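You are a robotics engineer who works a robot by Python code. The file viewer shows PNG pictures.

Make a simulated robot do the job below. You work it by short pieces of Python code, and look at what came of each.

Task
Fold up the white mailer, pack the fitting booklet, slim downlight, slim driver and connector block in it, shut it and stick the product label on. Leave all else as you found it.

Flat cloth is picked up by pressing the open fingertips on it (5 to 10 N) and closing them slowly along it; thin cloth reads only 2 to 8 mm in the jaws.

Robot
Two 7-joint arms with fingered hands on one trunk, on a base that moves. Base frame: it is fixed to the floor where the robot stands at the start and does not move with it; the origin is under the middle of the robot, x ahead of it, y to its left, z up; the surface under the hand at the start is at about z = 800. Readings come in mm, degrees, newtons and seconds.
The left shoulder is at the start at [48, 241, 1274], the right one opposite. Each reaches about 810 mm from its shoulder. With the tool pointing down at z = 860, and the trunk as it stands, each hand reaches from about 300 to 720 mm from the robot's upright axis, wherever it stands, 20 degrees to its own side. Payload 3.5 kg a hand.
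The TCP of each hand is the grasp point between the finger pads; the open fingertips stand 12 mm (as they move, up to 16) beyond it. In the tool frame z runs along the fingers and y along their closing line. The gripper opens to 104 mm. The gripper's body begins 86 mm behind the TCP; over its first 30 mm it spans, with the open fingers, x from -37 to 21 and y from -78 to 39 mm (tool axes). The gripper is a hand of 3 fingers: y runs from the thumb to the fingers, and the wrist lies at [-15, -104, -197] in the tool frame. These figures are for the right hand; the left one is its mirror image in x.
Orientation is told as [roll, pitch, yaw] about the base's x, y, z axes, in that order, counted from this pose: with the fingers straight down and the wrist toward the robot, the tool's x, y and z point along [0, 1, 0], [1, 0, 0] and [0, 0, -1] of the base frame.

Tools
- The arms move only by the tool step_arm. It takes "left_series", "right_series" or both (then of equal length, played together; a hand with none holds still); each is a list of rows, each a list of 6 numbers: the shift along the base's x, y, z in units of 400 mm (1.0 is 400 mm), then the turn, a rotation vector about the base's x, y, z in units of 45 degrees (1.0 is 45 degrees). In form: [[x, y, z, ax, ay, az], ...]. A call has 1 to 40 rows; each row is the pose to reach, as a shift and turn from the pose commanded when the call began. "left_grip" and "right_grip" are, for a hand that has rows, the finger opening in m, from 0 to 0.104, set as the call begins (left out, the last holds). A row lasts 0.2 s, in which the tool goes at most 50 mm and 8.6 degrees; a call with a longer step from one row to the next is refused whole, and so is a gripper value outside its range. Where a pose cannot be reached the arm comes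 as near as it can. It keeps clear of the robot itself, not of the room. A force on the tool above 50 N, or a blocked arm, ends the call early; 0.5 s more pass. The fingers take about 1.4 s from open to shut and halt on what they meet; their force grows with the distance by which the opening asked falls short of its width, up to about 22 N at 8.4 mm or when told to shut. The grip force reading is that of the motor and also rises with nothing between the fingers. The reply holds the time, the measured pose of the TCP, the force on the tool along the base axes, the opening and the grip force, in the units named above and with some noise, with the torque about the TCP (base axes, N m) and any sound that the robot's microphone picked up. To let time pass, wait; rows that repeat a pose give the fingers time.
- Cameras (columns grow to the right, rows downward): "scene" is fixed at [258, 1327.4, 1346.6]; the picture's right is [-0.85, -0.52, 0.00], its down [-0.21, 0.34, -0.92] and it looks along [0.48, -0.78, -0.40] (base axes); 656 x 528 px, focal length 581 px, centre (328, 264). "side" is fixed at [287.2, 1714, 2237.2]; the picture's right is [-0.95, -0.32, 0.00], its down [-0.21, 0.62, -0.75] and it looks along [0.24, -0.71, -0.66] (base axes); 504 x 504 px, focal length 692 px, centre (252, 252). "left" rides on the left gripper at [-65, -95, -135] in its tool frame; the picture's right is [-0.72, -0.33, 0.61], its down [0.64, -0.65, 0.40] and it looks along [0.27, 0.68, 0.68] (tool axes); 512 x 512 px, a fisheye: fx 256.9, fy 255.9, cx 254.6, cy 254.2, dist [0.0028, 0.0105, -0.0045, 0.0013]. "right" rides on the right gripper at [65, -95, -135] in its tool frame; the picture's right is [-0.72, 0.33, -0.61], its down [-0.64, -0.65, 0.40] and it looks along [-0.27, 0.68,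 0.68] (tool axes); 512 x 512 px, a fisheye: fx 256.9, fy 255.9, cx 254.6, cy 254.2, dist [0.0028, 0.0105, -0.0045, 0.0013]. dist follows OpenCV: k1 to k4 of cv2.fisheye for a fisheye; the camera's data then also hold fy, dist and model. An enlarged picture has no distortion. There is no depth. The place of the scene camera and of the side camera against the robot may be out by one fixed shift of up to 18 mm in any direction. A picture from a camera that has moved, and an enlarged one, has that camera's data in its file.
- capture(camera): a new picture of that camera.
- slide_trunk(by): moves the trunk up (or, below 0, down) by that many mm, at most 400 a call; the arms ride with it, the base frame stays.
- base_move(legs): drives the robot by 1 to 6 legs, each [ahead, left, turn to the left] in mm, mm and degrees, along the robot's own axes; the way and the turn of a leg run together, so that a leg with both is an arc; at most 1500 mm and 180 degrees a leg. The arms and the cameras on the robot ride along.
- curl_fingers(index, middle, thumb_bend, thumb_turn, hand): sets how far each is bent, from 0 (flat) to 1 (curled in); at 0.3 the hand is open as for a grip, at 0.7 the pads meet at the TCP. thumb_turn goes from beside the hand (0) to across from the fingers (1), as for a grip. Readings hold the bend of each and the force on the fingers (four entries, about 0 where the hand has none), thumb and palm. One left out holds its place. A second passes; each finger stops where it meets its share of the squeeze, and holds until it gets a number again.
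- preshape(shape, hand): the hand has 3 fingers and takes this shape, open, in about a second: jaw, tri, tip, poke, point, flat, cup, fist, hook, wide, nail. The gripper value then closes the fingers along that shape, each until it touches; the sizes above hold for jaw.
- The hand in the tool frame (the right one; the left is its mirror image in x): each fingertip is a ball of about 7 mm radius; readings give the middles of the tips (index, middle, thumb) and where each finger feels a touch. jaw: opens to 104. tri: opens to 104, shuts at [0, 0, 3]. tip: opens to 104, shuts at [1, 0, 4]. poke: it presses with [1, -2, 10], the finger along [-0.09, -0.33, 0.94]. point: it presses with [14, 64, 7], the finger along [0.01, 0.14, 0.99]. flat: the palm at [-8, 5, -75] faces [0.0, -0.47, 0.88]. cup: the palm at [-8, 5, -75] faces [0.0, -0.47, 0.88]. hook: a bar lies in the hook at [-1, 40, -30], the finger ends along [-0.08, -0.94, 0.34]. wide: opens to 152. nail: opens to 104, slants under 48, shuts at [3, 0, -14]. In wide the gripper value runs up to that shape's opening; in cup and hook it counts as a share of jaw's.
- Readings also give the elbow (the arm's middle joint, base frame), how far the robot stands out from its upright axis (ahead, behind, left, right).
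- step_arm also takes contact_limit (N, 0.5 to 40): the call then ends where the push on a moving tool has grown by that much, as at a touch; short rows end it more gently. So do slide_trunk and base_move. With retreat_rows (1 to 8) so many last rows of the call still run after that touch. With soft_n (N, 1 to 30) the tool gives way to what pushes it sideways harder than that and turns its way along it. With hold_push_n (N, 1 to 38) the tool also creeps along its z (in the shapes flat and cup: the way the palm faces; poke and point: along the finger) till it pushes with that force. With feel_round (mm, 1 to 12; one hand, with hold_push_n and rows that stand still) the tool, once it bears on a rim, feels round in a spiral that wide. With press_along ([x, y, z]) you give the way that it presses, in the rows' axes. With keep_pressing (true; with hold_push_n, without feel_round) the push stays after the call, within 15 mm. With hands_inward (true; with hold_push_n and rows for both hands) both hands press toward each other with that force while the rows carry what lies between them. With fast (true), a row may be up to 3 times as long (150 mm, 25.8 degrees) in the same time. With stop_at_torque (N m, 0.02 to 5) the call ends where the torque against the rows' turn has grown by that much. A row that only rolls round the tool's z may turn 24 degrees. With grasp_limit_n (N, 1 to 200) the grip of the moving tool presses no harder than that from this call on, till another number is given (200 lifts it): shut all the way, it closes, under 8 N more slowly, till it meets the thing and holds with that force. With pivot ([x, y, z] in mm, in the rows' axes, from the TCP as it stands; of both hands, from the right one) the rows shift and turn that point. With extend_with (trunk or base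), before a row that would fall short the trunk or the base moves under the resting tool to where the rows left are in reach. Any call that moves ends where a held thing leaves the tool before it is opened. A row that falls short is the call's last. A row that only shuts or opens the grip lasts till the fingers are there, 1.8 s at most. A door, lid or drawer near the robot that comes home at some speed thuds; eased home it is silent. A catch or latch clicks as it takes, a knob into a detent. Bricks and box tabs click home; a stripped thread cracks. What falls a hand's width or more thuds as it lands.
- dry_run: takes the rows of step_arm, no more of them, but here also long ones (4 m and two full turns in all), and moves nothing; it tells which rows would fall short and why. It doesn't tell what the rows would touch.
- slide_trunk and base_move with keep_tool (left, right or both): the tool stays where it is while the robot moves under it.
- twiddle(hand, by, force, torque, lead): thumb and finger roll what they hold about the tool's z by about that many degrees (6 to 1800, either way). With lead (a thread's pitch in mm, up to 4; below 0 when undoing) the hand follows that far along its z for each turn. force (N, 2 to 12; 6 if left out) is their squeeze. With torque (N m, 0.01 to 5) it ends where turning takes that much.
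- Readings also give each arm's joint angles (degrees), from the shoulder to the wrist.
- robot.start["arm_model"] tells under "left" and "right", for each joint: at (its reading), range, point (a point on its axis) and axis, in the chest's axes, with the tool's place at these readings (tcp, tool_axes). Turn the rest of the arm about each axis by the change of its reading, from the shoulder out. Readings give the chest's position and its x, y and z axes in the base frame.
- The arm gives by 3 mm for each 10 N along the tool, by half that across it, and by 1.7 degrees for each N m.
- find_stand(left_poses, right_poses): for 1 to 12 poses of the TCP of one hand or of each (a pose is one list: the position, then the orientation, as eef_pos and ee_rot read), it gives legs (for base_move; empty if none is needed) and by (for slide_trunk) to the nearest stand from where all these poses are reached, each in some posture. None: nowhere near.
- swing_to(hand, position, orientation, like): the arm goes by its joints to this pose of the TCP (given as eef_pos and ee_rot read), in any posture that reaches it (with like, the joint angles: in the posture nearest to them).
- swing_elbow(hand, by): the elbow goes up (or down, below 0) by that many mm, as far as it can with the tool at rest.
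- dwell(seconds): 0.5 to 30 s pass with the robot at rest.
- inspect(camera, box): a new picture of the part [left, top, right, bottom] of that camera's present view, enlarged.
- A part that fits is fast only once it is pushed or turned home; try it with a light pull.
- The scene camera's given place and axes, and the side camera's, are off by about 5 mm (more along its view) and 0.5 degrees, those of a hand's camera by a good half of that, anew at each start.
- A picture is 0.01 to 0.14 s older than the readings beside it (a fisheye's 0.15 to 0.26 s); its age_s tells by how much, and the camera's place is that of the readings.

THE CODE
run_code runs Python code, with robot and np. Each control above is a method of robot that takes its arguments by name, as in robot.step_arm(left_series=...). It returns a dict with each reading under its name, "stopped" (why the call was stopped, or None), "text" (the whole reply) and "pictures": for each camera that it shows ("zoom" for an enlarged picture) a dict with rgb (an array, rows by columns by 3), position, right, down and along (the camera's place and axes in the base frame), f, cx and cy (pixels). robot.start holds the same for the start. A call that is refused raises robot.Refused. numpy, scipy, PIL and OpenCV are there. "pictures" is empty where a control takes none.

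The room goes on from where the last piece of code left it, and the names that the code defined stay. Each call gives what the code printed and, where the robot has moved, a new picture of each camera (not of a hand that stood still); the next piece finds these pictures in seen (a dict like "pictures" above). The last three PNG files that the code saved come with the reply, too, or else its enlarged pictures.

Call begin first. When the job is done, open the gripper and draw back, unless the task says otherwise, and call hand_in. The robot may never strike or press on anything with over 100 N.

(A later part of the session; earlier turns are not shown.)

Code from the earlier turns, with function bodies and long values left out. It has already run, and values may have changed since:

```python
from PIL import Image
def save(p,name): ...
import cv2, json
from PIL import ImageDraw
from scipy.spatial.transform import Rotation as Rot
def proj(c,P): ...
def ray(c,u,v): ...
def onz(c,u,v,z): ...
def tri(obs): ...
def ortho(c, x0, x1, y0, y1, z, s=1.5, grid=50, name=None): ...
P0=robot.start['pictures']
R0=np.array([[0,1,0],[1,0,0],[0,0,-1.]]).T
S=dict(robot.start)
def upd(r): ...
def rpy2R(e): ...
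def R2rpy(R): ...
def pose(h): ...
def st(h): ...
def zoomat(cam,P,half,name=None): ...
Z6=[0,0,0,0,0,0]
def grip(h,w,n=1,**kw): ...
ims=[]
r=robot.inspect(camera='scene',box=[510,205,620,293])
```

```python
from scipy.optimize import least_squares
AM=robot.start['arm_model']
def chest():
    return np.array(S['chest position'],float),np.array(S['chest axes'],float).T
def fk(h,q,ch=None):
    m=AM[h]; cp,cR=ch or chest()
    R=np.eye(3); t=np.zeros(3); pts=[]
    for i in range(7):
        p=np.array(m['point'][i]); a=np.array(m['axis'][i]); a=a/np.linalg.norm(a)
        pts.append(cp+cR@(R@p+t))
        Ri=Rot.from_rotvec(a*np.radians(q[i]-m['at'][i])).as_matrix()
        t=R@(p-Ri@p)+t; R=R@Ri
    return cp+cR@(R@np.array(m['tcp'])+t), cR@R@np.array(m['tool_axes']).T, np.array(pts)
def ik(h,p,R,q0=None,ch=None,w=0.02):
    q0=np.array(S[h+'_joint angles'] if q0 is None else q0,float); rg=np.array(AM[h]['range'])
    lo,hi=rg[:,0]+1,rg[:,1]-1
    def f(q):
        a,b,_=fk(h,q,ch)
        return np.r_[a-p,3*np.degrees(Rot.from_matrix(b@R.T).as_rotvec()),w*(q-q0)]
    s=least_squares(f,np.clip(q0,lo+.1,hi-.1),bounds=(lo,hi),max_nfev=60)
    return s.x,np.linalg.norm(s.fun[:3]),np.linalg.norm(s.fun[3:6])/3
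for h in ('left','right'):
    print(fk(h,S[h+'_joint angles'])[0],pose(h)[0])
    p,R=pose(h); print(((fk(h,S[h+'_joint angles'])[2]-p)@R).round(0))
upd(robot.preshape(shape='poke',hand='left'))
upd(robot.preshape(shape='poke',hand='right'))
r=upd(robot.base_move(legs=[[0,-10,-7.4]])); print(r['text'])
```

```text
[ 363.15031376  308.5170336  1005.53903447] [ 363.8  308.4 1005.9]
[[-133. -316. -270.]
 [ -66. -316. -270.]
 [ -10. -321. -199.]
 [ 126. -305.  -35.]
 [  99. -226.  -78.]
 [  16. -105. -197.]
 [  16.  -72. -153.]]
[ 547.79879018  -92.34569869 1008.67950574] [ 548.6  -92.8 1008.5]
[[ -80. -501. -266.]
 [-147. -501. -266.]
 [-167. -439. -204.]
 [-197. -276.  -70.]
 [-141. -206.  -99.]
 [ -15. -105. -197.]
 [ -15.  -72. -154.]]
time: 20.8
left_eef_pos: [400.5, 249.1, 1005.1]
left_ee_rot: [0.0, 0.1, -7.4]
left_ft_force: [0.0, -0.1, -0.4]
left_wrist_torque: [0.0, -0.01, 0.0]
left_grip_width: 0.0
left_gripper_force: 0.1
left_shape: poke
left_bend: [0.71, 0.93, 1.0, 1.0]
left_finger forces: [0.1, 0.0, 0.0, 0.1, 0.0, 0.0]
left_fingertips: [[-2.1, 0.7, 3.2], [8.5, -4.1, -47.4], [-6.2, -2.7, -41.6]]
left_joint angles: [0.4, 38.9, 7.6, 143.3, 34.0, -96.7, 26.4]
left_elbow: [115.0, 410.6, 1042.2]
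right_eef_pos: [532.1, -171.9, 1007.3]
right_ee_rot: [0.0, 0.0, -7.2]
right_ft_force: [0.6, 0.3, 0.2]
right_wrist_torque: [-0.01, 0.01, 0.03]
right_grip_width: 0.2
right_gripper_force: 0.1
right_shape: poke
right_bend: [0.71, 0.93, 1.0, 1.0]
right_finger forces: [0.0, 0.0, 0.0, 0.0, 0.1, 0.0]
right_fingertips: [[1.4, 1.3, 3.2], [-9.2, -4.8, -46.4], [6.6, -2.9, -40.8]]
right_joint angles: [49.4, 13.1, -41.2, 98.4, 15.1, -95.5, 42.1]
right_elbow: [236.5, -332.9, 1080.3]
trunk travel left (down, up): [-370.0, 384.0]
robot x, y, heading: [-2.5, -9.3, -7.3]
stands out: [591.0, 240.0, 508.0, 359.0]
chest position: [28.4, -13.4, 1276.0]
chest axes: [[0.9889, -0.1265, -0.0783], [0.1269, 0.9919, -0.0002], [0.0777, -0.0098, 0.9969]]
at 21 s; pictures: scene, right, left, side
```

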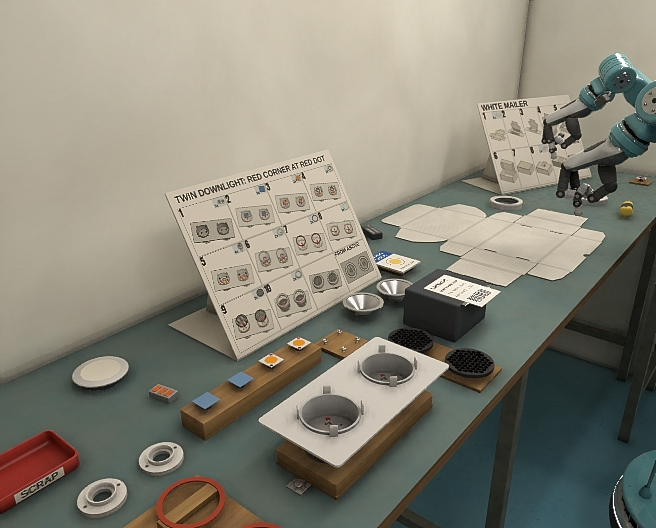

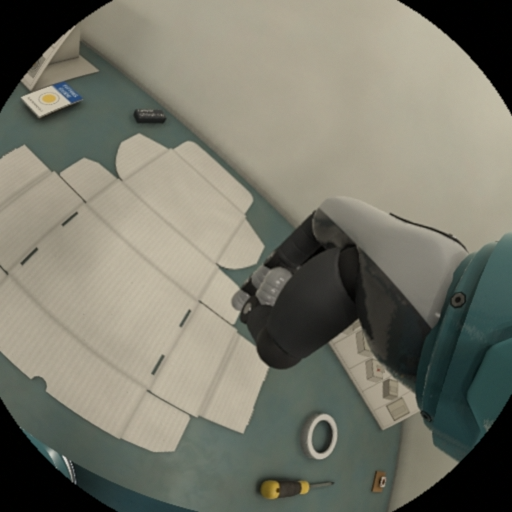

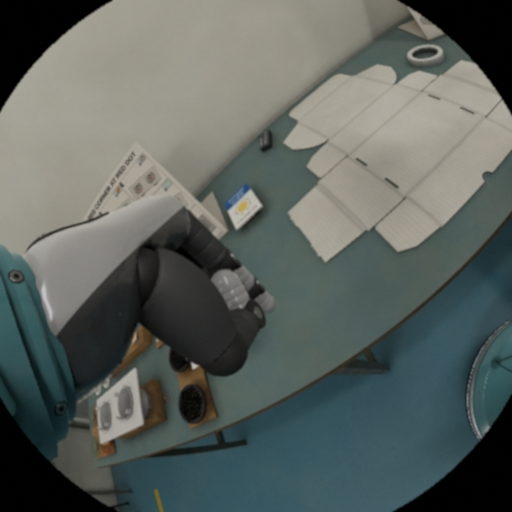

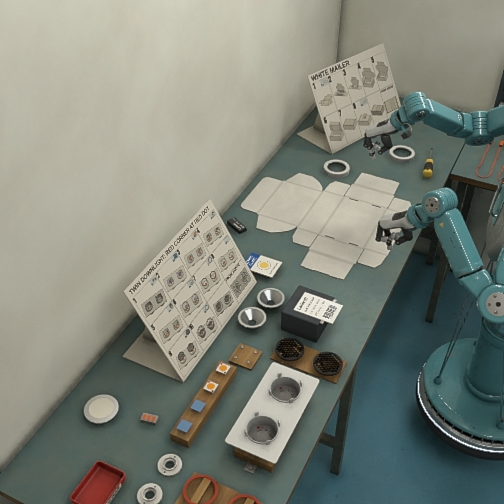

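```python
WO=np.array([557.,-83.,800.]); WYAW=-7.5
def WR(): return Rot.from_euler('z',WYAW,degrees=True).as_matrix()
def w2b(p): return WO+np.asarray(p,float)@WR().T
def b2w(p): return (np.asarray(p,float)-WO)@WR()
def camW(c):
    d=dict(c); d['position']=b2w(c['position'])
    for k in('right','down','along'): d[k]=np.asarray(c[k])@WR()
    return d
def cap(cam): return camW(robot.capture(camera=cam)['pictures'][cam])
def zoomW(cam,P,half,name=None):
    z=zoomat(cam,w2b(P),half,name); return camW(z)
def wpose(h):
    p,R=pose(h); return b2w(p),WR().T@R
def tipW(h,i=0):
    p,R=wpose(h); return p+R@np.array(S[h+'_fingertips'][i])
def sw(h):
    p,R=wpose(h)
    print(h,'W',p.round(1),'rpy',R2rpy(R).round(1),'F',(np.array(S[h+'_ft_force'])@WR()).round(1),'w',S[h+'_grip_width'],'tips',[tipW(h,i).round(1).tolist() for i in range(3)],'ff',S.get(h+'_finger forces'),'q',S[h+'_joint angles'],'stop',S.get('stopped'))
cr=cap('right'); cl=cap('left')
ortho(cr,-200,420,-320,320,3,1.6,50,'a.png')
ortho(cl,-200,420,-320,320,3,1.6,50,'b.png')
sw('left'); sw('right')
```

```text
left W [-198.5  308.8  205.1] rpy [-0.   0.1  0.1] F [ 0.  -0.1 -0.4] w 0.0 tips [[-197.8, 306.7, 201.9], [-202.5, 317.3, 252.5], [-201.1, 302.6, 246.7]] ff [0.1, 0.0, 0.0, 0.1, 0.0, 0.0] q [0.4, 38.9, 7.6, 143.3, 34.0, -96.7, 26.4] stop None
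right W [-13.1 -91.4 207.3] rpy [0.  0.  0.3] F [0.6 0.4 0.2] w 0.2 tips [[-11.8, -90.0, 204.1], [-17.8, -100.6, 253.7], [-16.0, -84.8, 248.1]] ff [0.0, 0.0, 0.0, 0.0, 0.1, 0.0] q [49.4, 13.1, -41.2, 98.4, 15.1, -95.5, 42.1] stop None
at 21 s; pictures: a.png, b.png
```

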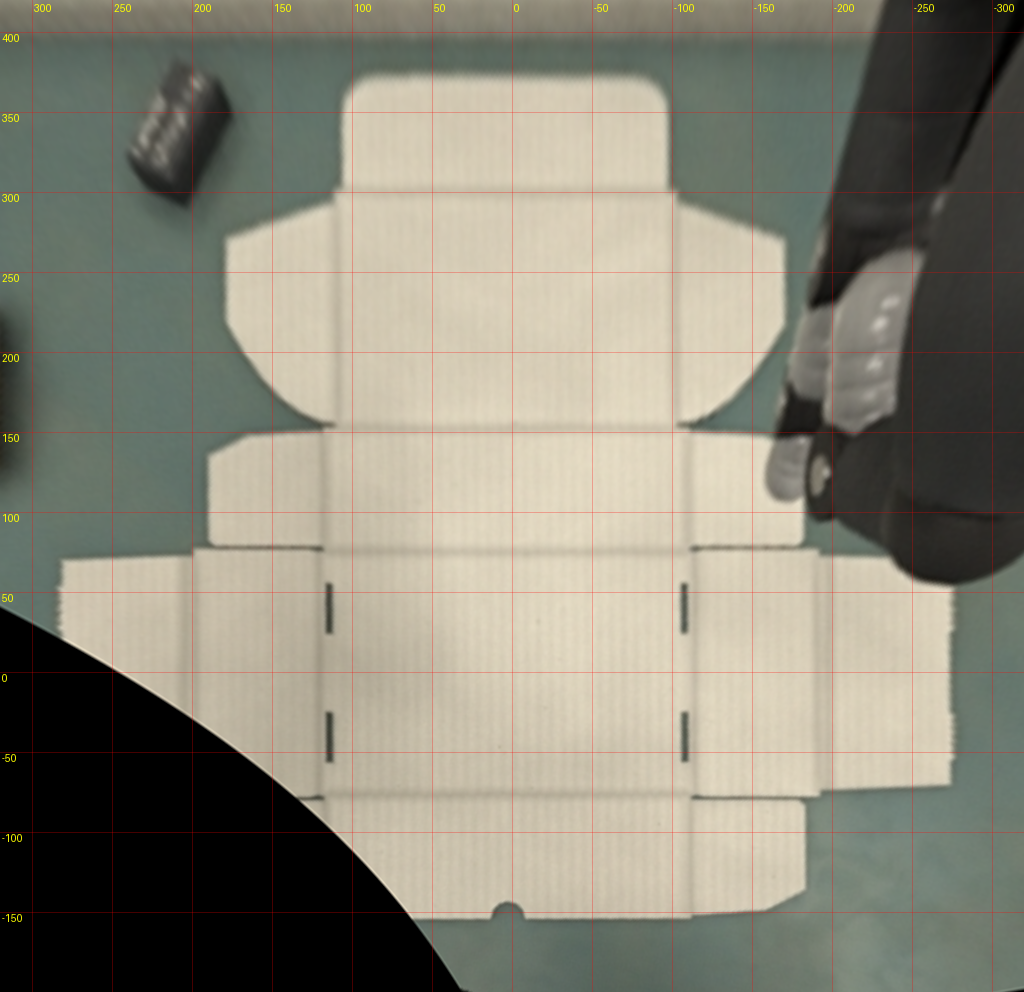

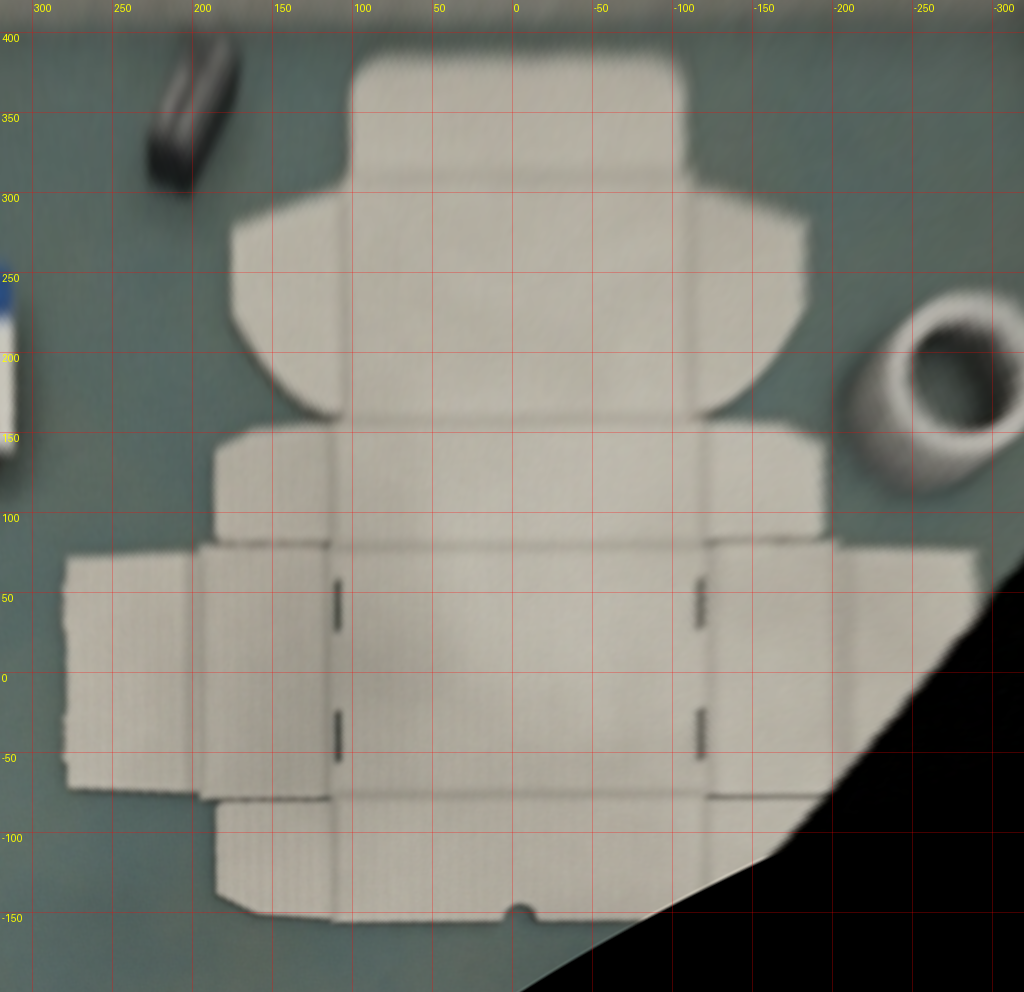

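```python
from scipy.spatial.transform import Slerp
def E(r=0,p=0,y=0): return rpy2R([r,p,y])     # orientation in W
def rotW(ax,deg): return Rot.from_rotvec(np.radians(deg)*np.asarray(ax,float)/np.linalg.norm(ax)).as_matrix()
def interp(p0,R0_,wps,off,ds,da):
    out=[]; off=np.asarray(off,float); a=p0+R0_@off; Ra=R0_
    for w in wps:
        b=np.asarray(w[0],float) if w[0] is not None else a; Rb=w[1] if w[1] is not None else Ra
        rv=Rot.from_matrix(Rb@Ra.T).as_rotvec()
        d=max(np.linalg.norm(b-a),np.linalg.norm((b-Rb@off)-(a-Ra@off)))
        n=max(1,int(np.ceil(d/ds-1e-6)),int(np.ceil(np.degrees(np.linalg.norm(rv))/da-1e-6)))
        for i in range(1,n+1):
            Ri=Rot.from_rotvec(rv*i/n).as_matrix()@Ra
            out.append((a+(b-a)*i/n-Ri@off,Ri))
        a,Ra=b,Rb
    return out
def torows(p0,R0_,poses):
    return [list(WR()@(p-p0)/400)+list(WR()@Rot.from_matrix(R@R0_.T).as_rotvec()/np.radians(45)) for p,R in poses]
def mv(h,wps,off=(0,0,0),ds=30,da=7,w=None,hold=0,**kw):
    p0,Rs=wpose(h); ps=interp(p0,Rs,wps,off,ds,da); ps+= [ps[-1]]*hold
    r=None
    while ps:
        n=0
        while n<min(40,len(ps)) and np.degrees(np.linalg.norm(Rot.from_matrix(ps[n][1]@Rs.T).as_rotvec()))<170: n+=1
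        a={h+'_series':torows(p0,Rs,ps[:n])}
        if w is not None: a[h+'_grip']=w/1000.; w=None
        r=upd(robot.step_arm(**a,**kw))
        if r['stopped']: print('STOP:',r['stopped']); break
        p0,Rs=ps[n-1]; ps=ps[n:]
    for l in r['text'].split('\n'):
        if any(k in l.lower() for k in('sound','heard','short','click','thud','micro')): print('  >>',l)
    return r
def dry(h,wps,off=(0,0,0)):
    p0,Rs=wpose(h); ps=interp(p0,Rs,wps,off,100,25)
    r=robot.dry_run(**{h+'_series':torows(p0,Rs,ps[:40])}); print(r['text']); return r
def ikW(h,p,R,off=(0,0,0),q0=None,ch=None):
    p=np.asarray(p,float)-R@np.asarray(off,float)
    q,e,a=ik(h,w2b(p),WR()@R,q0,ch); pts=b2w(fk(h,q,ch)[2])
    return q,e,a,pts
def chk(h,p,R,off=(0,0,0),q0=None,lab=''):
    q,e,a,pts=ikW(h,p,R,off,q0); print(lab,h,'err',round(e,1),round(a,1),'q',q.round(0),'elbow',pts[3].round(0),'wrist',pts[5].round(0)); return q
def palmup(dirdeg,tilt):
    # index nail down; finger scoops toward heading dirdeg; tool z tilted by tilt from straight down toward that heading
    return rotW([0,0,1],dirdeg)@rotW([0,1,0],-tilt)@E(0,0,180)
for yaw in(45,60,90): chk('right',[20,-50,12],E(0,0,yaw),lab='hold %d'%yaw)
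for t in(30,45,60):
    chk('left',[-165,40,9],palmup(0,t),q0=[20,30,0,100,0,-80,150],lab='front %d'%t)
    chk('left',[-165,40,9],palmup(0,t),q0=[20,30,0,100,0,-80,-150],lab='front %d'%t)
    chk('left',[0,290,9],palmup(-90,t),lab='side %d'%t)
    chk('right',[0,-290,9],palmup(90,t),lab='side %d'%t)
print(palmup(0,45).round(2))
print(b2w(S['chest position']))
```

```text
hold 45 right err 0.0 0.0 q [ 47.   5. -41.  50.  44. -49. -24.] elbow [-294. -246.  265.] wrist [ -43. -134.  209.]
hold 60 right err 0.0 0.0 q [ 50.  -0. -30.  38.  51. -55. -53.] elbow [-278. -224.  283.] wrist [ -19. -148.  209.]
hold 90 right err 13.5 5.1 q [ 64.  -5. -39.  11.  73. -60. -94.] elbow [-244. -196.  340.] wrist [   3. -155.  216.]
front 30 left err 26.0 18.0 q [  10.  -22.   -7.   93.  -14. -106.  171.] elbow [-460.  124.  200.] wrist [-184.   87.  228.]
front 30 left err 0.1 0.0 q [  22.   -8.  -34.   84.    7. -108. -144.] elbow [-402.  183.  199.] wrist [-173.   25.  232.]
side 30 left err 0.0 0.0 q [ 47.   8.  -6.  45.   3. -87.  88.] elbow [-292.  283.  273.] wrist [-15. 298. 232.]
side 30 right err 0.0 0.0 q [ 47.  14. -18.  46.  16. -87.  94.] elbow [-291. -303.  277.] wrist [ -15. -298.  232.]
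front 45 left err 20.6 16.4 q [ -2. -22. -11. 103. -15. -89. 171.] elbow [-518.  123.  195.] wrist [-241.   88.  216.]
front 45 left err 0.0 0.0 q [  12.   -7.  -36.   94.   -6.  -98. -145.] elbow [-454.  189.  182.] wrist [-231.   25.  222.]
side 45 left err 0.1 0.0 q [ 51.  12.   0.  35.  16. -83.  79.] elbow [-282.  304.  290.] wrist [-15. 356. 222.]
side 45 right err 0.0 0.0 q [ 50.  16. -13.  36.  29. -82.  83.] elbow [-284. -319.  292.] wrist [ -15. -356.  222.]
front 60 left err 16.1 14.5 q [-13. -22. -13. 107. -16. -68. 171.] elbow [-569.  122.  201.] wrist [-291.   87.  190.]
front 60 left err 0.0 0.0 q [   4.   -3.  -41.   99.  -17.  -83. -140.] elbow [-495.  207.  174.] wrist [-284.   25.  198.]
side 60 left err 4.6 1.9 q [ 60.  16.   3.  12.  29. -75.  66.] elbow [-260.  325.  332.] wrist [-25. 404. 202.]
side 60 right err 4.1 1.7 q [ 60.  17.  -9.  12.  41. -74.  67.] elbow [-259. -326.  332.] wrist [ -24. -404.  201.]
[[-0.   -0.71  0.71]
 [-1.    0.    0.  ]
 [-0.   -0.71 -0.71]]
[-5.33162377e+02  8.41714410e-03  4.76000000e+02]
at 21 s; pictures: none, as the robot has not moved
```

```python
r=upd(robot.slide_trunk(by=-70)); print(r['text']); print(b2w(S['chest position']))
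r=robot.inspect(camera='side',box=[304,200,504,480]); save(r['pictures']['zoom'],'a.png')
```

```text
time: 22.2
left_eef_pos: [403.7, 249.1, 924.2]
left_ee_rot: [0.1, 2.1, -7.3]
left_ft_force: [-0.7, 0.9, 0.8]
left_wrist_torque: [0.04, 0.04, 0.02]
left_grip_width: 0.0
left_gripper_force: 0.0
left_shape: poke
left_bend: [0.71, 0.93, 1.0, 1.0]
left_finger forces: [0.0, 0.0, 0.0, 0.1, 0.0, 0.0]
left_fingertips: [[-2.1, 0.7, 3.2], [8.5, -4.1, -47.4], [-6.2, -2.7, -41.6]]
left_joint angles: [-0.2, 42.7, 7.1, 143.9, 35.6, -94.6, 29.8]
left_elbow: [118.5, 428.4, 982.0]
right_eef_pos: [532.0, -171.7, 938.5]
right_ee_rot: [0.2, 0.1, -7.2]
right_ft_force: [-1.3, 0.4, -0.1]
right_wrist_torque: [-0.04, -0.03, -0.03]
right_grip_width: 0.2
right_gripper_force: 0.0
right_shape: poke
right_bend: [0.71, 0.93, 1.0, 1.0]
right_finger forces: [0.0, 0.1, 0.0, 0.1, 0.0, 0.0]
right_fingertips: [[1.4, 1.3, 3.2], [-9.2, -4.8, -46.4], [6.6, -2.9, -40.8]]
right_joint angles: [43.9, 4.8, -30.3, 102.9, 4.2, -100.1, 31.2]
right_elbow: [230.7, -292.5, 978.6]
trunk travel left (down, up): [-300.0, 454.0]
robot x, y, heading: [-2.5, -9.3, -7.3]
stands out: [591.0, 240.0, 524.0, 313.0]
chest position: [45.2, -16.3, 1206.5]
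chest axes: [[0.9839, -0.1259, -0.1271], [0.127, 0.9919, 0.0], [0.1261, -0.0161, 0.9919]]
[-516.12757707   -0.67393292  406.5       ]
at 22 s; pictures: scene, right, left, side, a.png
```

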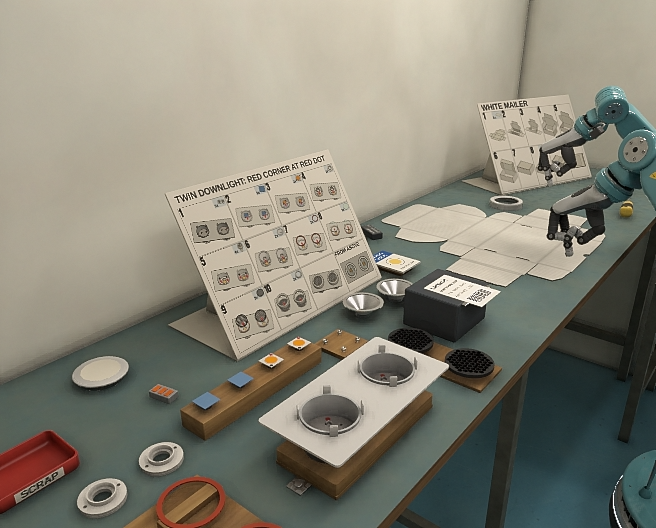

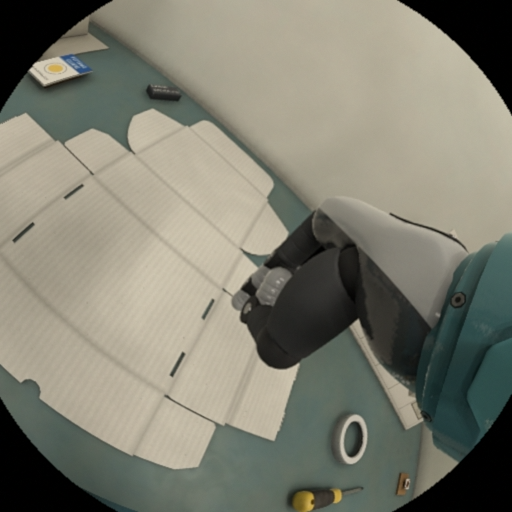

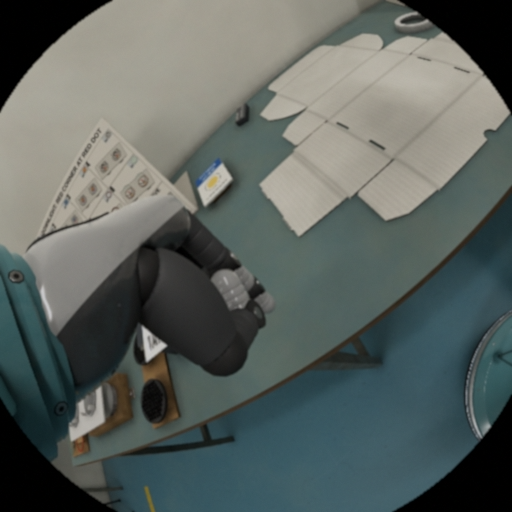

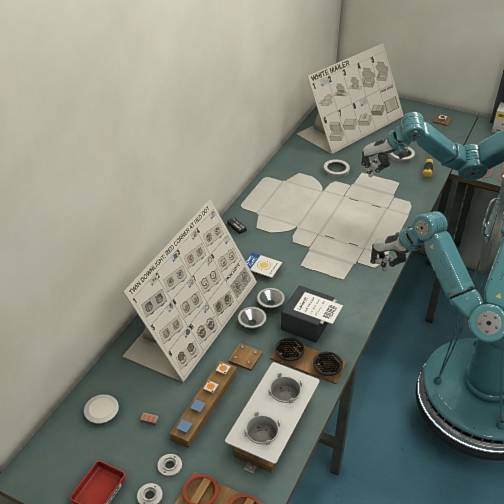

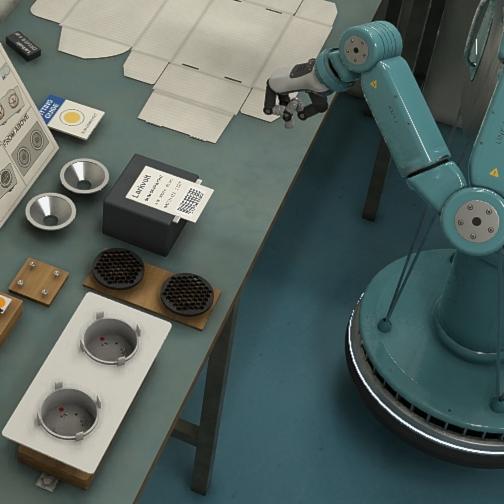

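```python
r=robot.inspect(camera='side',box=[335,75,405,145]); save(r['pictures']['zoom'],'a.png'); CARD=r['pictures']['zoom']
mv('right',[([25,-55,80],E(0,0,60))]); sw('right')
mv('left',[([-180,200,160],E(0,0,0))]); sw('left')
wp=[([-180,150,130],palmup(-120,10)),([-180,120,110],palmup(-60,30)),([-180,60,80],palmup(0,40))]
dry('left',wp)
wp=[([-180,150,130],palmup(120,10)),([-180,120,110],palmup(60,30)),([-180,60,80],palmup(0,40))]
dry('left',wp)
```

```text
right W [ 24.5 -55.4  79.7] rpy [-0.3 -0.4 60. ] F [-0.3  0.9  0.1] w 0.2 tips [[24.0, -53.5, 76.5], [29.7, -64.3, 126.1], [17.0, -54.7, 120.4]] ff [0.0, 0.0, 0.1, 0.1, 0.0, 0.1] q [55.3, 11.3, -36.9, 71.5, 52.5, -73.3, -28.8] stop None
  >> left hand out of reach, approached as far as the arm can: row 1 (row 1: joint 4 at its end (1 is at the shoulder); short by 25.0 mm and 1.0 degrees)
left W [-193.9  305.5  123.3] rpy [0.  2.3 0.3] F [ 0.2 -0.1  0.5] w 0.0 tips [[-193.4, 303.4, 120.1], [-196.2, 314.0, 170.8], [-194.9, 299.3, 165.0]] ff [0.0, 0.0, 0.1, 0.1, 0.0, 0.0] q [0.9, 42.5, 5.7, 143.8, 35.0, -95.2, 30.3] stop None
left hand would fall short: row 1, 2, 5, 6, 7, 8, 9 (row 1: joint 4 at its end (1 is at the shoulder); short by 48.0 mm and 18.0 degrees; another posture of the arm reaches the last pose; with extend_with the robot looks for a place from which the rows are in reach)
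left fingertips at the last pose, as now bent (base frame): [[388.0, 1.0, 878.0], [359.0, -6.0, 919.0], [364.0, 9.0, 914.0]]
left hand would fall short: row 9 (row 9: joint 6, 7 at its end (1 is at the shoulder); short by 7.0 mm and 103.0 degrees; another posture of the arm reaches the last pose; with extend_with the robot looks for a place from which the rows are in reach)
left fingertips at the last pose, as now bent (base frame): [[388.0, 1.0, 878.0], [359.0, -6.0, 919.0], [364.0, 9.0, 914.0]]
at 25 s; pictures: scene, right, left, side, a.png
```

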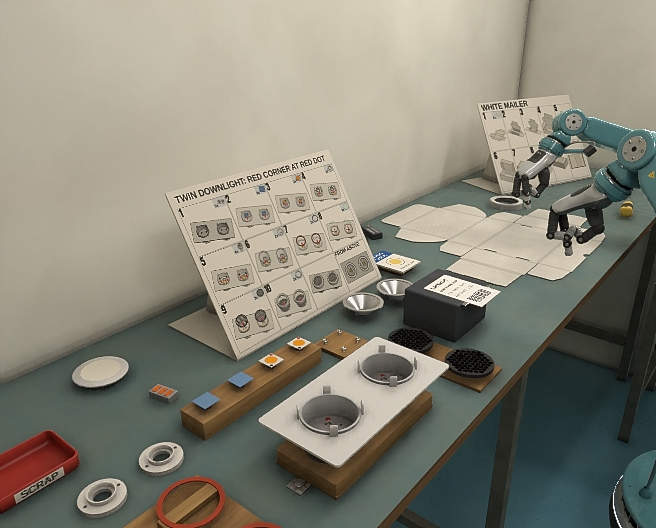

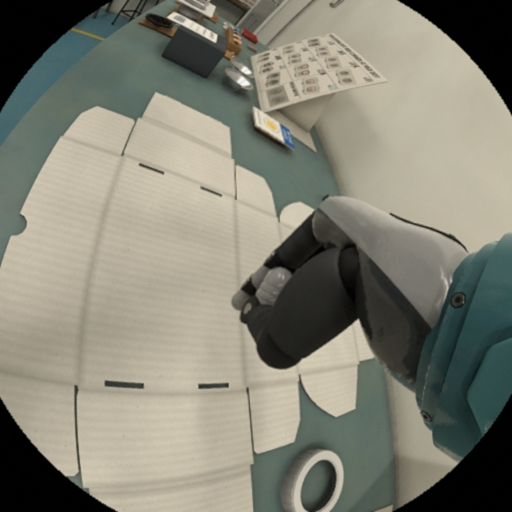

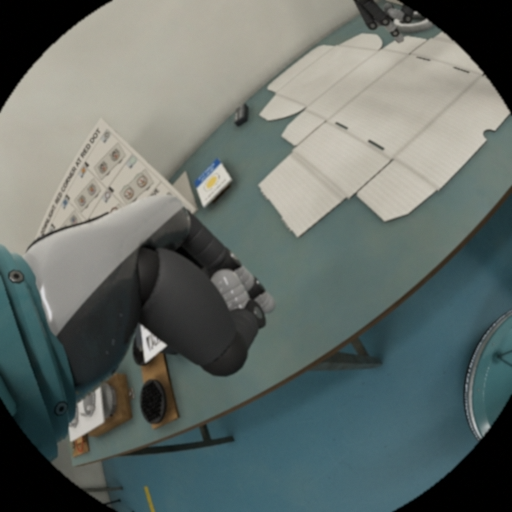

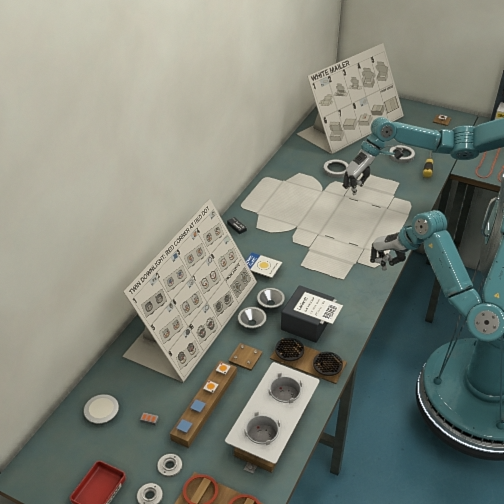

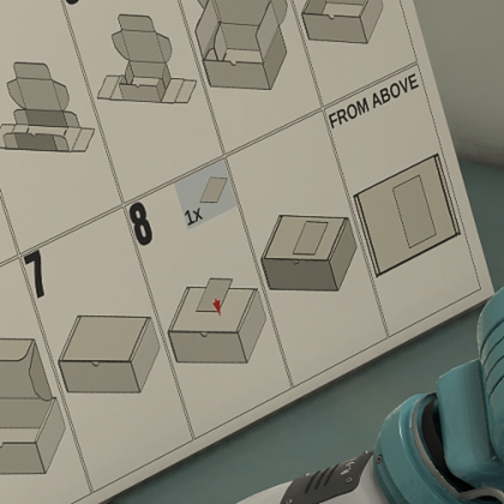

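```python
def handpts(h):
    s=1 if h=='right' else -1
    P=[[65*s,-95,-135],[-15*s,-104,-197],[-15*s,-72,-153],[0,20,-75],[0,-55,-85]]+[list(t) for t in S[h+'_fingertips']]
    return np.array(P,float)
def jpath(h,qs,n=8):
    q0=np.array(S[h+'_joint angles'],float); out=[]
    for q1 in qs:
        for i in range(1,n+1):
            p,R,_=fk(h,q0+(np.array(q1)-q0)*i/n); out.append((b2w(p),WR().T@R))
        q0=np.array(q1,float)
    return out
def showpath(h,wps):
    for p,R in wps:
        H=p+handpts(h)@R.T
        print(p.round(0),R2rpy(R).round(0),'cam',H[0].round(0),'wrist',H[1].round(0))
q1=chk('left',[-130,150,130],E(0,0,-10))
q2=chk('left',[-175,60,70],palmup(0,42),q0=[15,10,-50,100,0,-100,-140])
wp=jpath('left',[q1,q2],6); showpath('left',wp); dry('left',wp)
```

```text
left err 0.0 0.0 q [  27.   21.  -27.  133.   16. -105.   29.] elbow [-375.  337.  144.] wrist [-230.  183.  327.]
 left err 0.0 0.0 q [  48.   16.  -64.  117.   43. -114. -102.] elbow [-294.  298.  186.] wrist [-229.   45.  287.]
[-182.  285.  118.] [-1.  2. -0.] cam [-271.  223.  258.] wrist [-277.  304.  319.]
[-170.  262.  115.] [-2.  3. -2.] cam [-261.  203.  256.] wrist [-265.  285.  315.]
[-159.  236.  114.] [-2.  2. -3.] cam [-252.  181.  255.] wrist [-254.  263.  314.]
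[-148.  208.  116.] [-2.  2. -5.] cam [-244.  156.  256.] wrist [-244.  239.  316.]
[-139.  180.  122.] [-1.  1. -7.] cam [-238.  130.  260.] wrist [-235.  212.  320.]
[-130.  150.  130.] [ -0.  -0. -10.] cam [-235.  102.  265.] wrist [-230.  183.  327.]
[-144.  133.  116.] [ 12.   7. -35.] cam [-262.  104.  246.] wrist [-225.  158.  323.]
[-154.  120.  106.] [ 20.  16. -59.] cam [-277.  118.  234.] wrist [-222.  133.  318.]
[-159.  107.   98.] [ 23.  27. -84.] cam [-275.  135.  230.] wrist [-222.  109.  313.]
[-162.   92.   91.] [  20.   37. -113.] cam [-256.  147.  231.] wrist [-223.   86.  305.]
[-167.   76.   82.] [  11.   42. -145.] cam [-227.  144.  234.] wrist [-226.   64.  296.]
[-175.   60.   70.] [   0.   42. -180.] cam [-195.  125.  234.] wrist [-230.   45.  286.]
left hand would fall short: row 18 (row 18: joint 6, 7 at its end (1 is at the shoulder); short by 4.0 mm and 102.0 degrees; another posture of the arm reaches the last pose; with extend_with the robot looks for a place from which the rows are in reach)
left fingertips at the last pose, as now bent (base frame): [[393.0, 1.0, 868.0], [362.0, -6.0, 908.0], [368.0, 8.0, 903.0]]
at 25 s; pictures: scene, side
```

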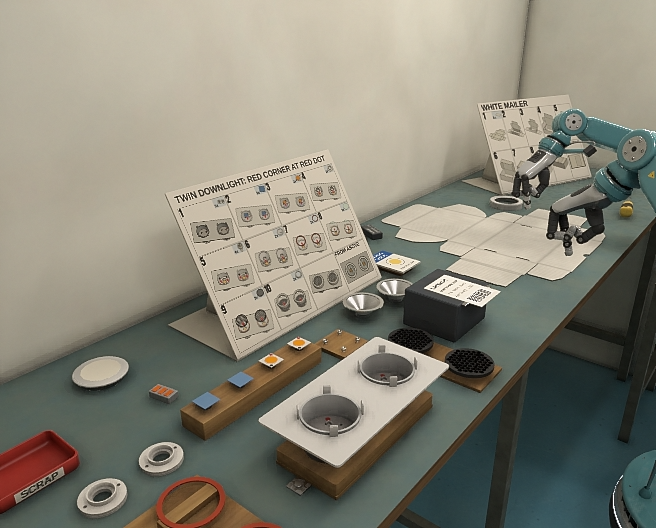

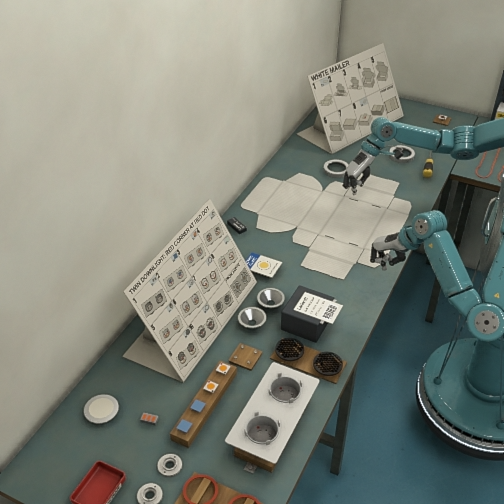

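```python
q2=chk('left',[-175,50,45],palmup(0,45),q0=[15,10,-50,100,0,-100,-140])
wp=jpath('left',[q1,q2],6)
mv('left',wp[:6]); mv('left',wp[6:],da=8); sw('left')
mv('right',[([25,-55,25],E(0,0,60))]); 
r=mv('right',[([25,-55,5],None)],ds=3,contact_limit=2); sw('right'); print(r['text'][:400])
zoomW('scene',[-175,50,40],45,'a.png')
zoomW('right',tipW('left'),50,'b.png')
```

```text
left err 0.0 0.0 q [  39.   12.  -61.  115.   29. -114. -110.] elbow [-329.  279.  155.] wrist [-241.   35.  258.]
left W [-175.    51.1   44.7] rpy [ 1.000e-01  4.500e+01 -1.798e+02] F [-0.1 -0.4  0.1] w 0.0 tips [[-173.2, 53.2, 41.9], [-205.6, 42.6, 81.1], [-202.5, 57.3, 76.0]] ff [0.0, 0.0, 0.1, 0.1, 0.0, 0.1] q [62.7, 19.2, -84.8, 115.5, 49.5, -97.7, -88.6] stop None
STOP: stopped in row 6 (right hand): the force on the tool changed by as much as was asked; the commanded pose now lies on the row's line, as far along as the tool got
right W [ 25.3 -54.   14.9] rpy [-0.1 -0.2 60. ] F [-0.5  0.2  0.4] w 0.2 tips [[24.7, -52.1, 11.7], [30.7, -62.8, 61.3], [18.0, -53.3, 55.7]] ff [0.7, 0.0, 0.0, 0.0, 0.1, 0.0] q [51.7, 9.3, -37.9, 63.0, 52.0, -65.0, -35.3] stop stopped in row 6 (right hand): the force on the tool changed by as much as was asked; the commanded pose now lies on the row's line, as far along as the tool got
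time: 35.2
left_eef_pos: [389.9, -9.5, 844.5]
left_ee_rot: [0.2, 44.9, 172.9]
left_ft_force: [-0.6, 0.3, 0.6]
left_wrist_torque: [0.03, 0.0, 0.0]
left_grip_width: 0.0
left_gripper_force: 0.1
left_shape: poke
left_bend: [0.71, 0.93, 1.0, 1.0]
left_finger forces: [0.0, 0.0, 0.0, 0.0, 0.0, 0.0]
left_fingertips: [[-2.1, 0.7, 3.2], [8.5, -4.1, -47.4], [-6.2, -2.7, -41.6]]
left_joint angles: [62.6, 19.2
at 35 s; pictures: scene, right, left, side, a.png, b.png
```

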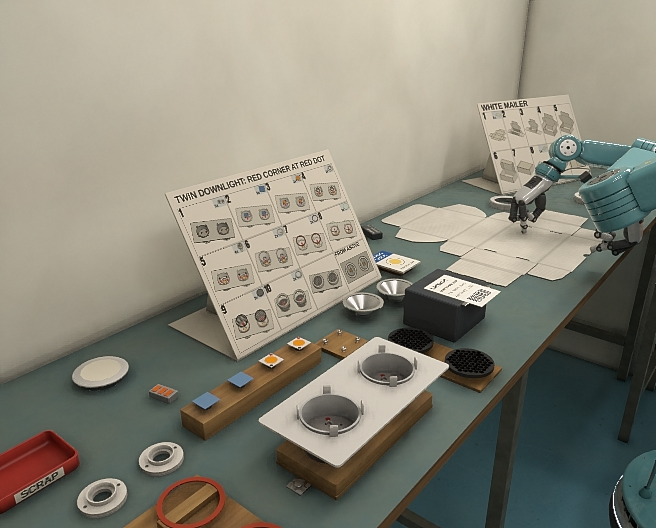

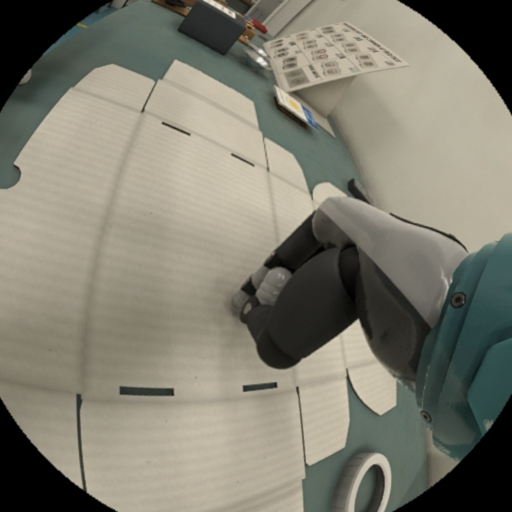

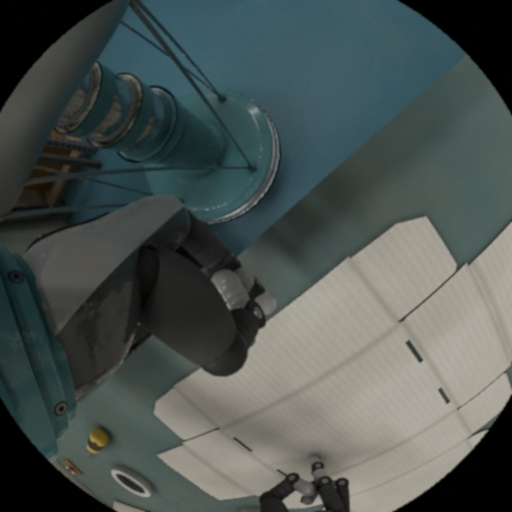

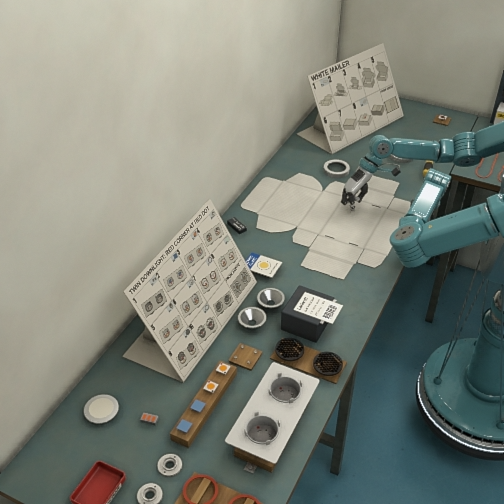

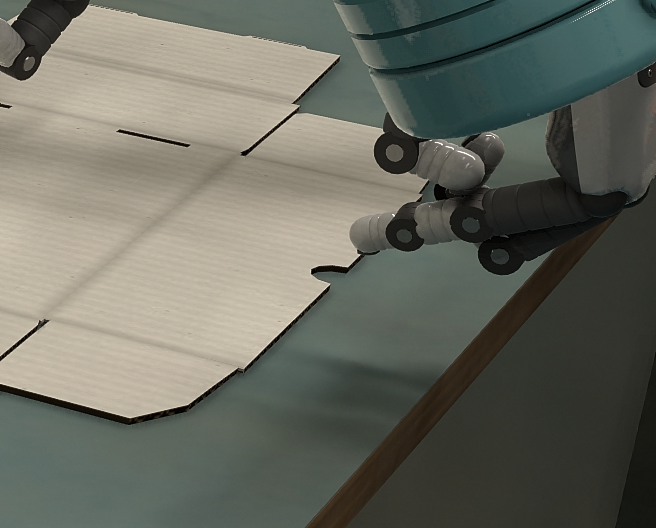

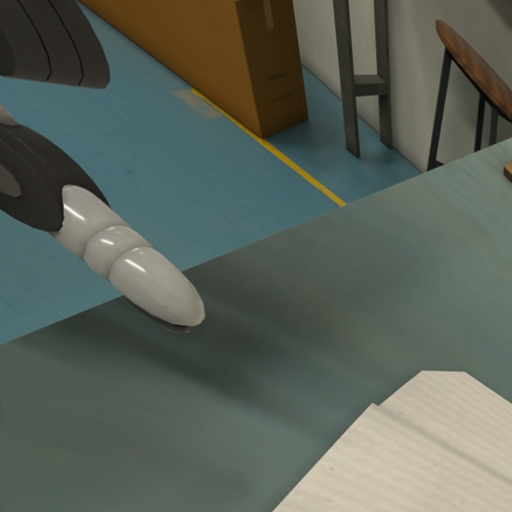

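```python
def onplane(c,u,v,p0,n):
    d=ray(c,u,v); n=np.asarray(n,float); return c['position']+d*((np.asarray(p0,float)-c['position'])@n)/(d@n)
z=zoomW('scene',[-175,50,40],45)
p,R=wpose('left')
t0=onplane(z,367,235,[0,53,0],[0,1,0]); print('tip',t0,tipW('left'))
for nm,u,v,y in[('DIP',402,235,59),('PIP',468,222,60),('MCP',605,200,62),('mPIP',497,257,48),('thIP',395,153,62)]:
    q=onplane(z,u,v,[0,y,0],[0,1,0])-t0+tipW('left'); print(nm,q.round(0),((q-p)@R).round(0))
def press(h,n=8,d=(0,0,-1),rows=6):
    r=upd(robot.step_arm(**{h+'_series':[Z6]*rows},hold_push_n=n,press_along=list(WR()@np.asarray(d,float)),keep_pressing=True)); return r
r=press('right',8); sw('right')
mv('left',[([-172,50,25],palmup(0,33))]); sw('left')
r=mv('left',[([-172,50,3],None)],ds=2,contact_limit=2); sw('left')
zoomW('scene',tipW('left'),25,'a.png')
zoomW('right',tipW('left'),40,'b.png')
```

```text
tip [-185.68060531   53.           56.7887852 ] [-173.51062545   53.16138046   41.73402384]
DIP [-187.   59.   47.] [ -8.   6. -10.]
PIP [-209.   60.   58.] [ -9.  14. -33.]
MCP [-252.   62.   78.] [-11.  31. -78.]
mPIP [-219.   48.   43.] [  3.  32. -29.]
thIP [-180.   62.   79.] [-11. -21. -28.]
right W [ 26.5 -54.3  14.3] rpy [-0.2 -0.4 60. ] F [-0.8  0.6  6.2] w 0.2 tips [[23.0, -54.2, 11.4], [31.8, -63.3, 60.7], [19.1, -53.7, 55.1]] ff [6.8, 0.1, 0.0, 0.0, 0.0, 0.0] q [51.8, 9.1, -37.8, 62.4, 52.1, -64.4, -35.7] stop None
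left W [-171.7   48.7   27.7] rpy [ 1.000e-01  3.240e+01 -1.799e+02] F [-0.1  0.6 -0.2] w 0.0 tips [[-170.6, 50.8, 24.6], [-193.7, 40.2, 69.9], [-191.7, 54.9, 64.3]] ff [0.0, 0.0, 0.0, 0.0, 0.0, 0.0] q [62.5, 17.9, -80.8, 104.4, 61.9, -95.9, -97.6] stop None
STOP: stopped in row 11 (left hand): the force on the tool changed by as much as was asked; the commanded pose now lies on the row's line, as far along as the tool got
left W [-171.    49.7   10.4] rpy [1.0e-01 3.3e+01 1.8e+02] F [-0.4  0.1 -0.2] w 0.0 tips [[-168.0, 52.0, 7.9], [-193.3, 41.3, 52.4], [-190.7, 55.0, 47.5]] ff [0.2, 0.1, 0.1, 0.0, 0.0, 0.0] q [61.2, 18.0, -82.1, 102.9, 59.9, -93.8, -98.6] stop stopped in row 11 (left hand): the force on the tool changed by as much as was asked; the commanded pose now lies on the row's line, as far along as the tool got
at 40 s; pictures: scene, left, side, a.png, b.png
```

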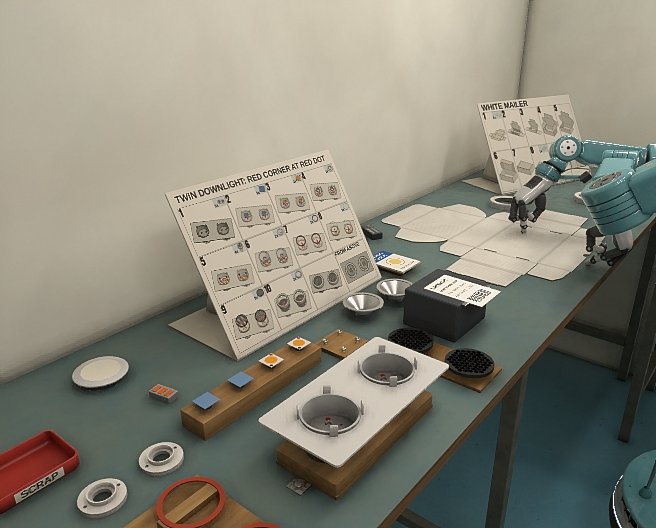

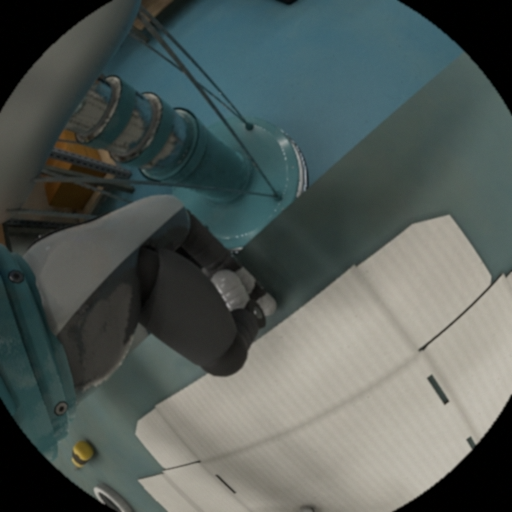

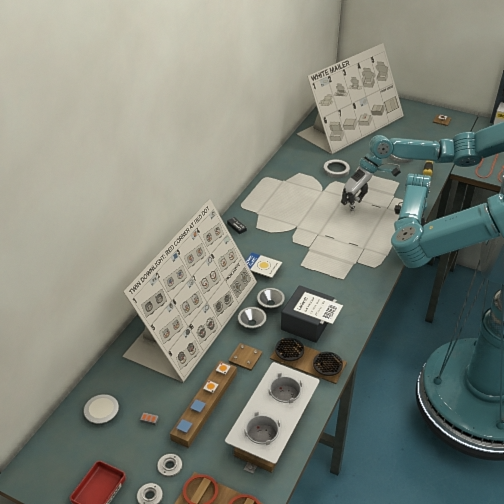

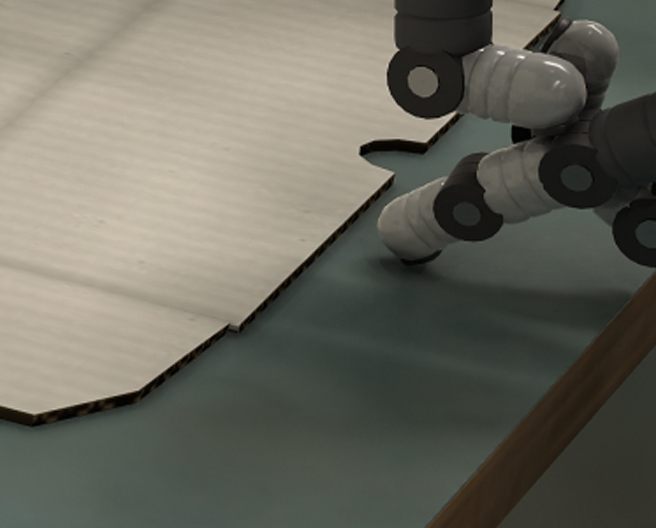

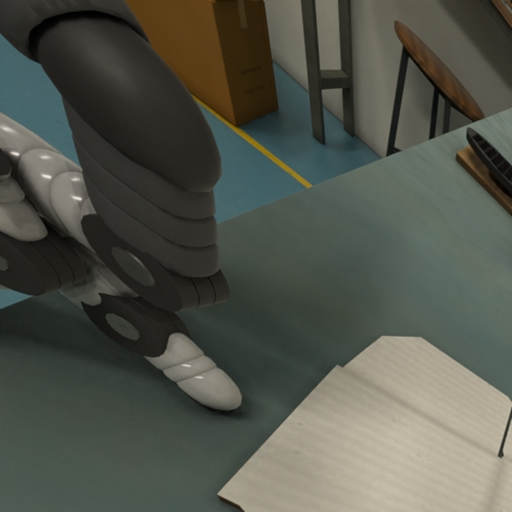

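```python
def dn(): return [0,0,-1.]
mv('left',[([-171,49.7,8.5],None)],hold=2); sw('left')
for k in range(4):
    p,R=wpose('left')
    mv('left',[([p[0]+4,49.7,8.5],None)],ds=2,hold=2); sw('left')
zoomW('scene',tipW('left'),25,'a.png')
zoomW('right',tipW('left'),40,'b.png')
```

```text
left W [-170.5   49.6    9.9] rpy [1.0e-01 3.3e+01 1.8e+02] F [-0.4  1.   2.4] w 0.0 tips [[-169.2, 51.1, 9.1], [-192.9, 41.1, 51.9], [-190.2, 54.8, 47.0]] ff [3.2, 0.1, 0.1, 0.0, 0.0, 0.1] q [61.2, 18.0, -82.1, 102.7, 59.8, -93.8, -98.6] stop None
left W [-170.    49.2    9.8] rpy [1.000e-01 3.300e+01 1.799e+02] F [-3.   0.4  9.4] w 0.0 tips [[-167.8, 50.6, 7.5], [-192.4, 40.9, 51.8], [-189.7, 54.5, 46.9]] ff [9.1, 0.0, 0.0, 0.0, 0.0, 0.0] q [61.4, 17.8, -82.0, 102.1, 60.1, -93.7, -99.2] stop None
left W [-165.    50.     9.8] rpy [  0.2  33.  180. ] F [-3.7  0.2 10.7] w 0.0 tips [[-162.8, 51.4, 7.5], [-187.4, 41.7, 51.8], [-184.7, 55.3, 46.9]] ff [11.5, 0.0, 0.0, 0.0, 0.1, 0.0] q [61.6, 17.6, -81.9, 101.3, 60.2, -93.4, -99.8] stop None
left W [-163.    48.5    7.7] rpy [  0.2  33.  180. ] F [-3.4 -0.5  9.3] w 0.0 tips [[-160.6, 51.1, 8.1], [-185.4, 40.2, 49.7], [-182.7, 53.9, 44.8]] ff [10.0, 0.1, 0.1, 0.0, 0.0, 0.0] q [61.6, 17.4, -81.9, 100.3, 60.2, -93.0, -100.5] stop None
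left W [-158.    50.1    5.2] rpy [1.000e-01 3.270e+01 1.799e+02] F [-4.4  1.8  2.6] w 0.0 tips [[-152.7, 52.8, 7.9], [-180.2, 41.7, 47.3], [-177.5, 55.4, 42.5]] ff [5.8, 0.0, 0.0, 0.0, 0.0, 0.1] q [61.7, 17.5, -81.8, 99.4, 60.4, -92.7, -101.4] stop None
at 47 s; pictures: scene, right, left, side, a.png, b.png
```

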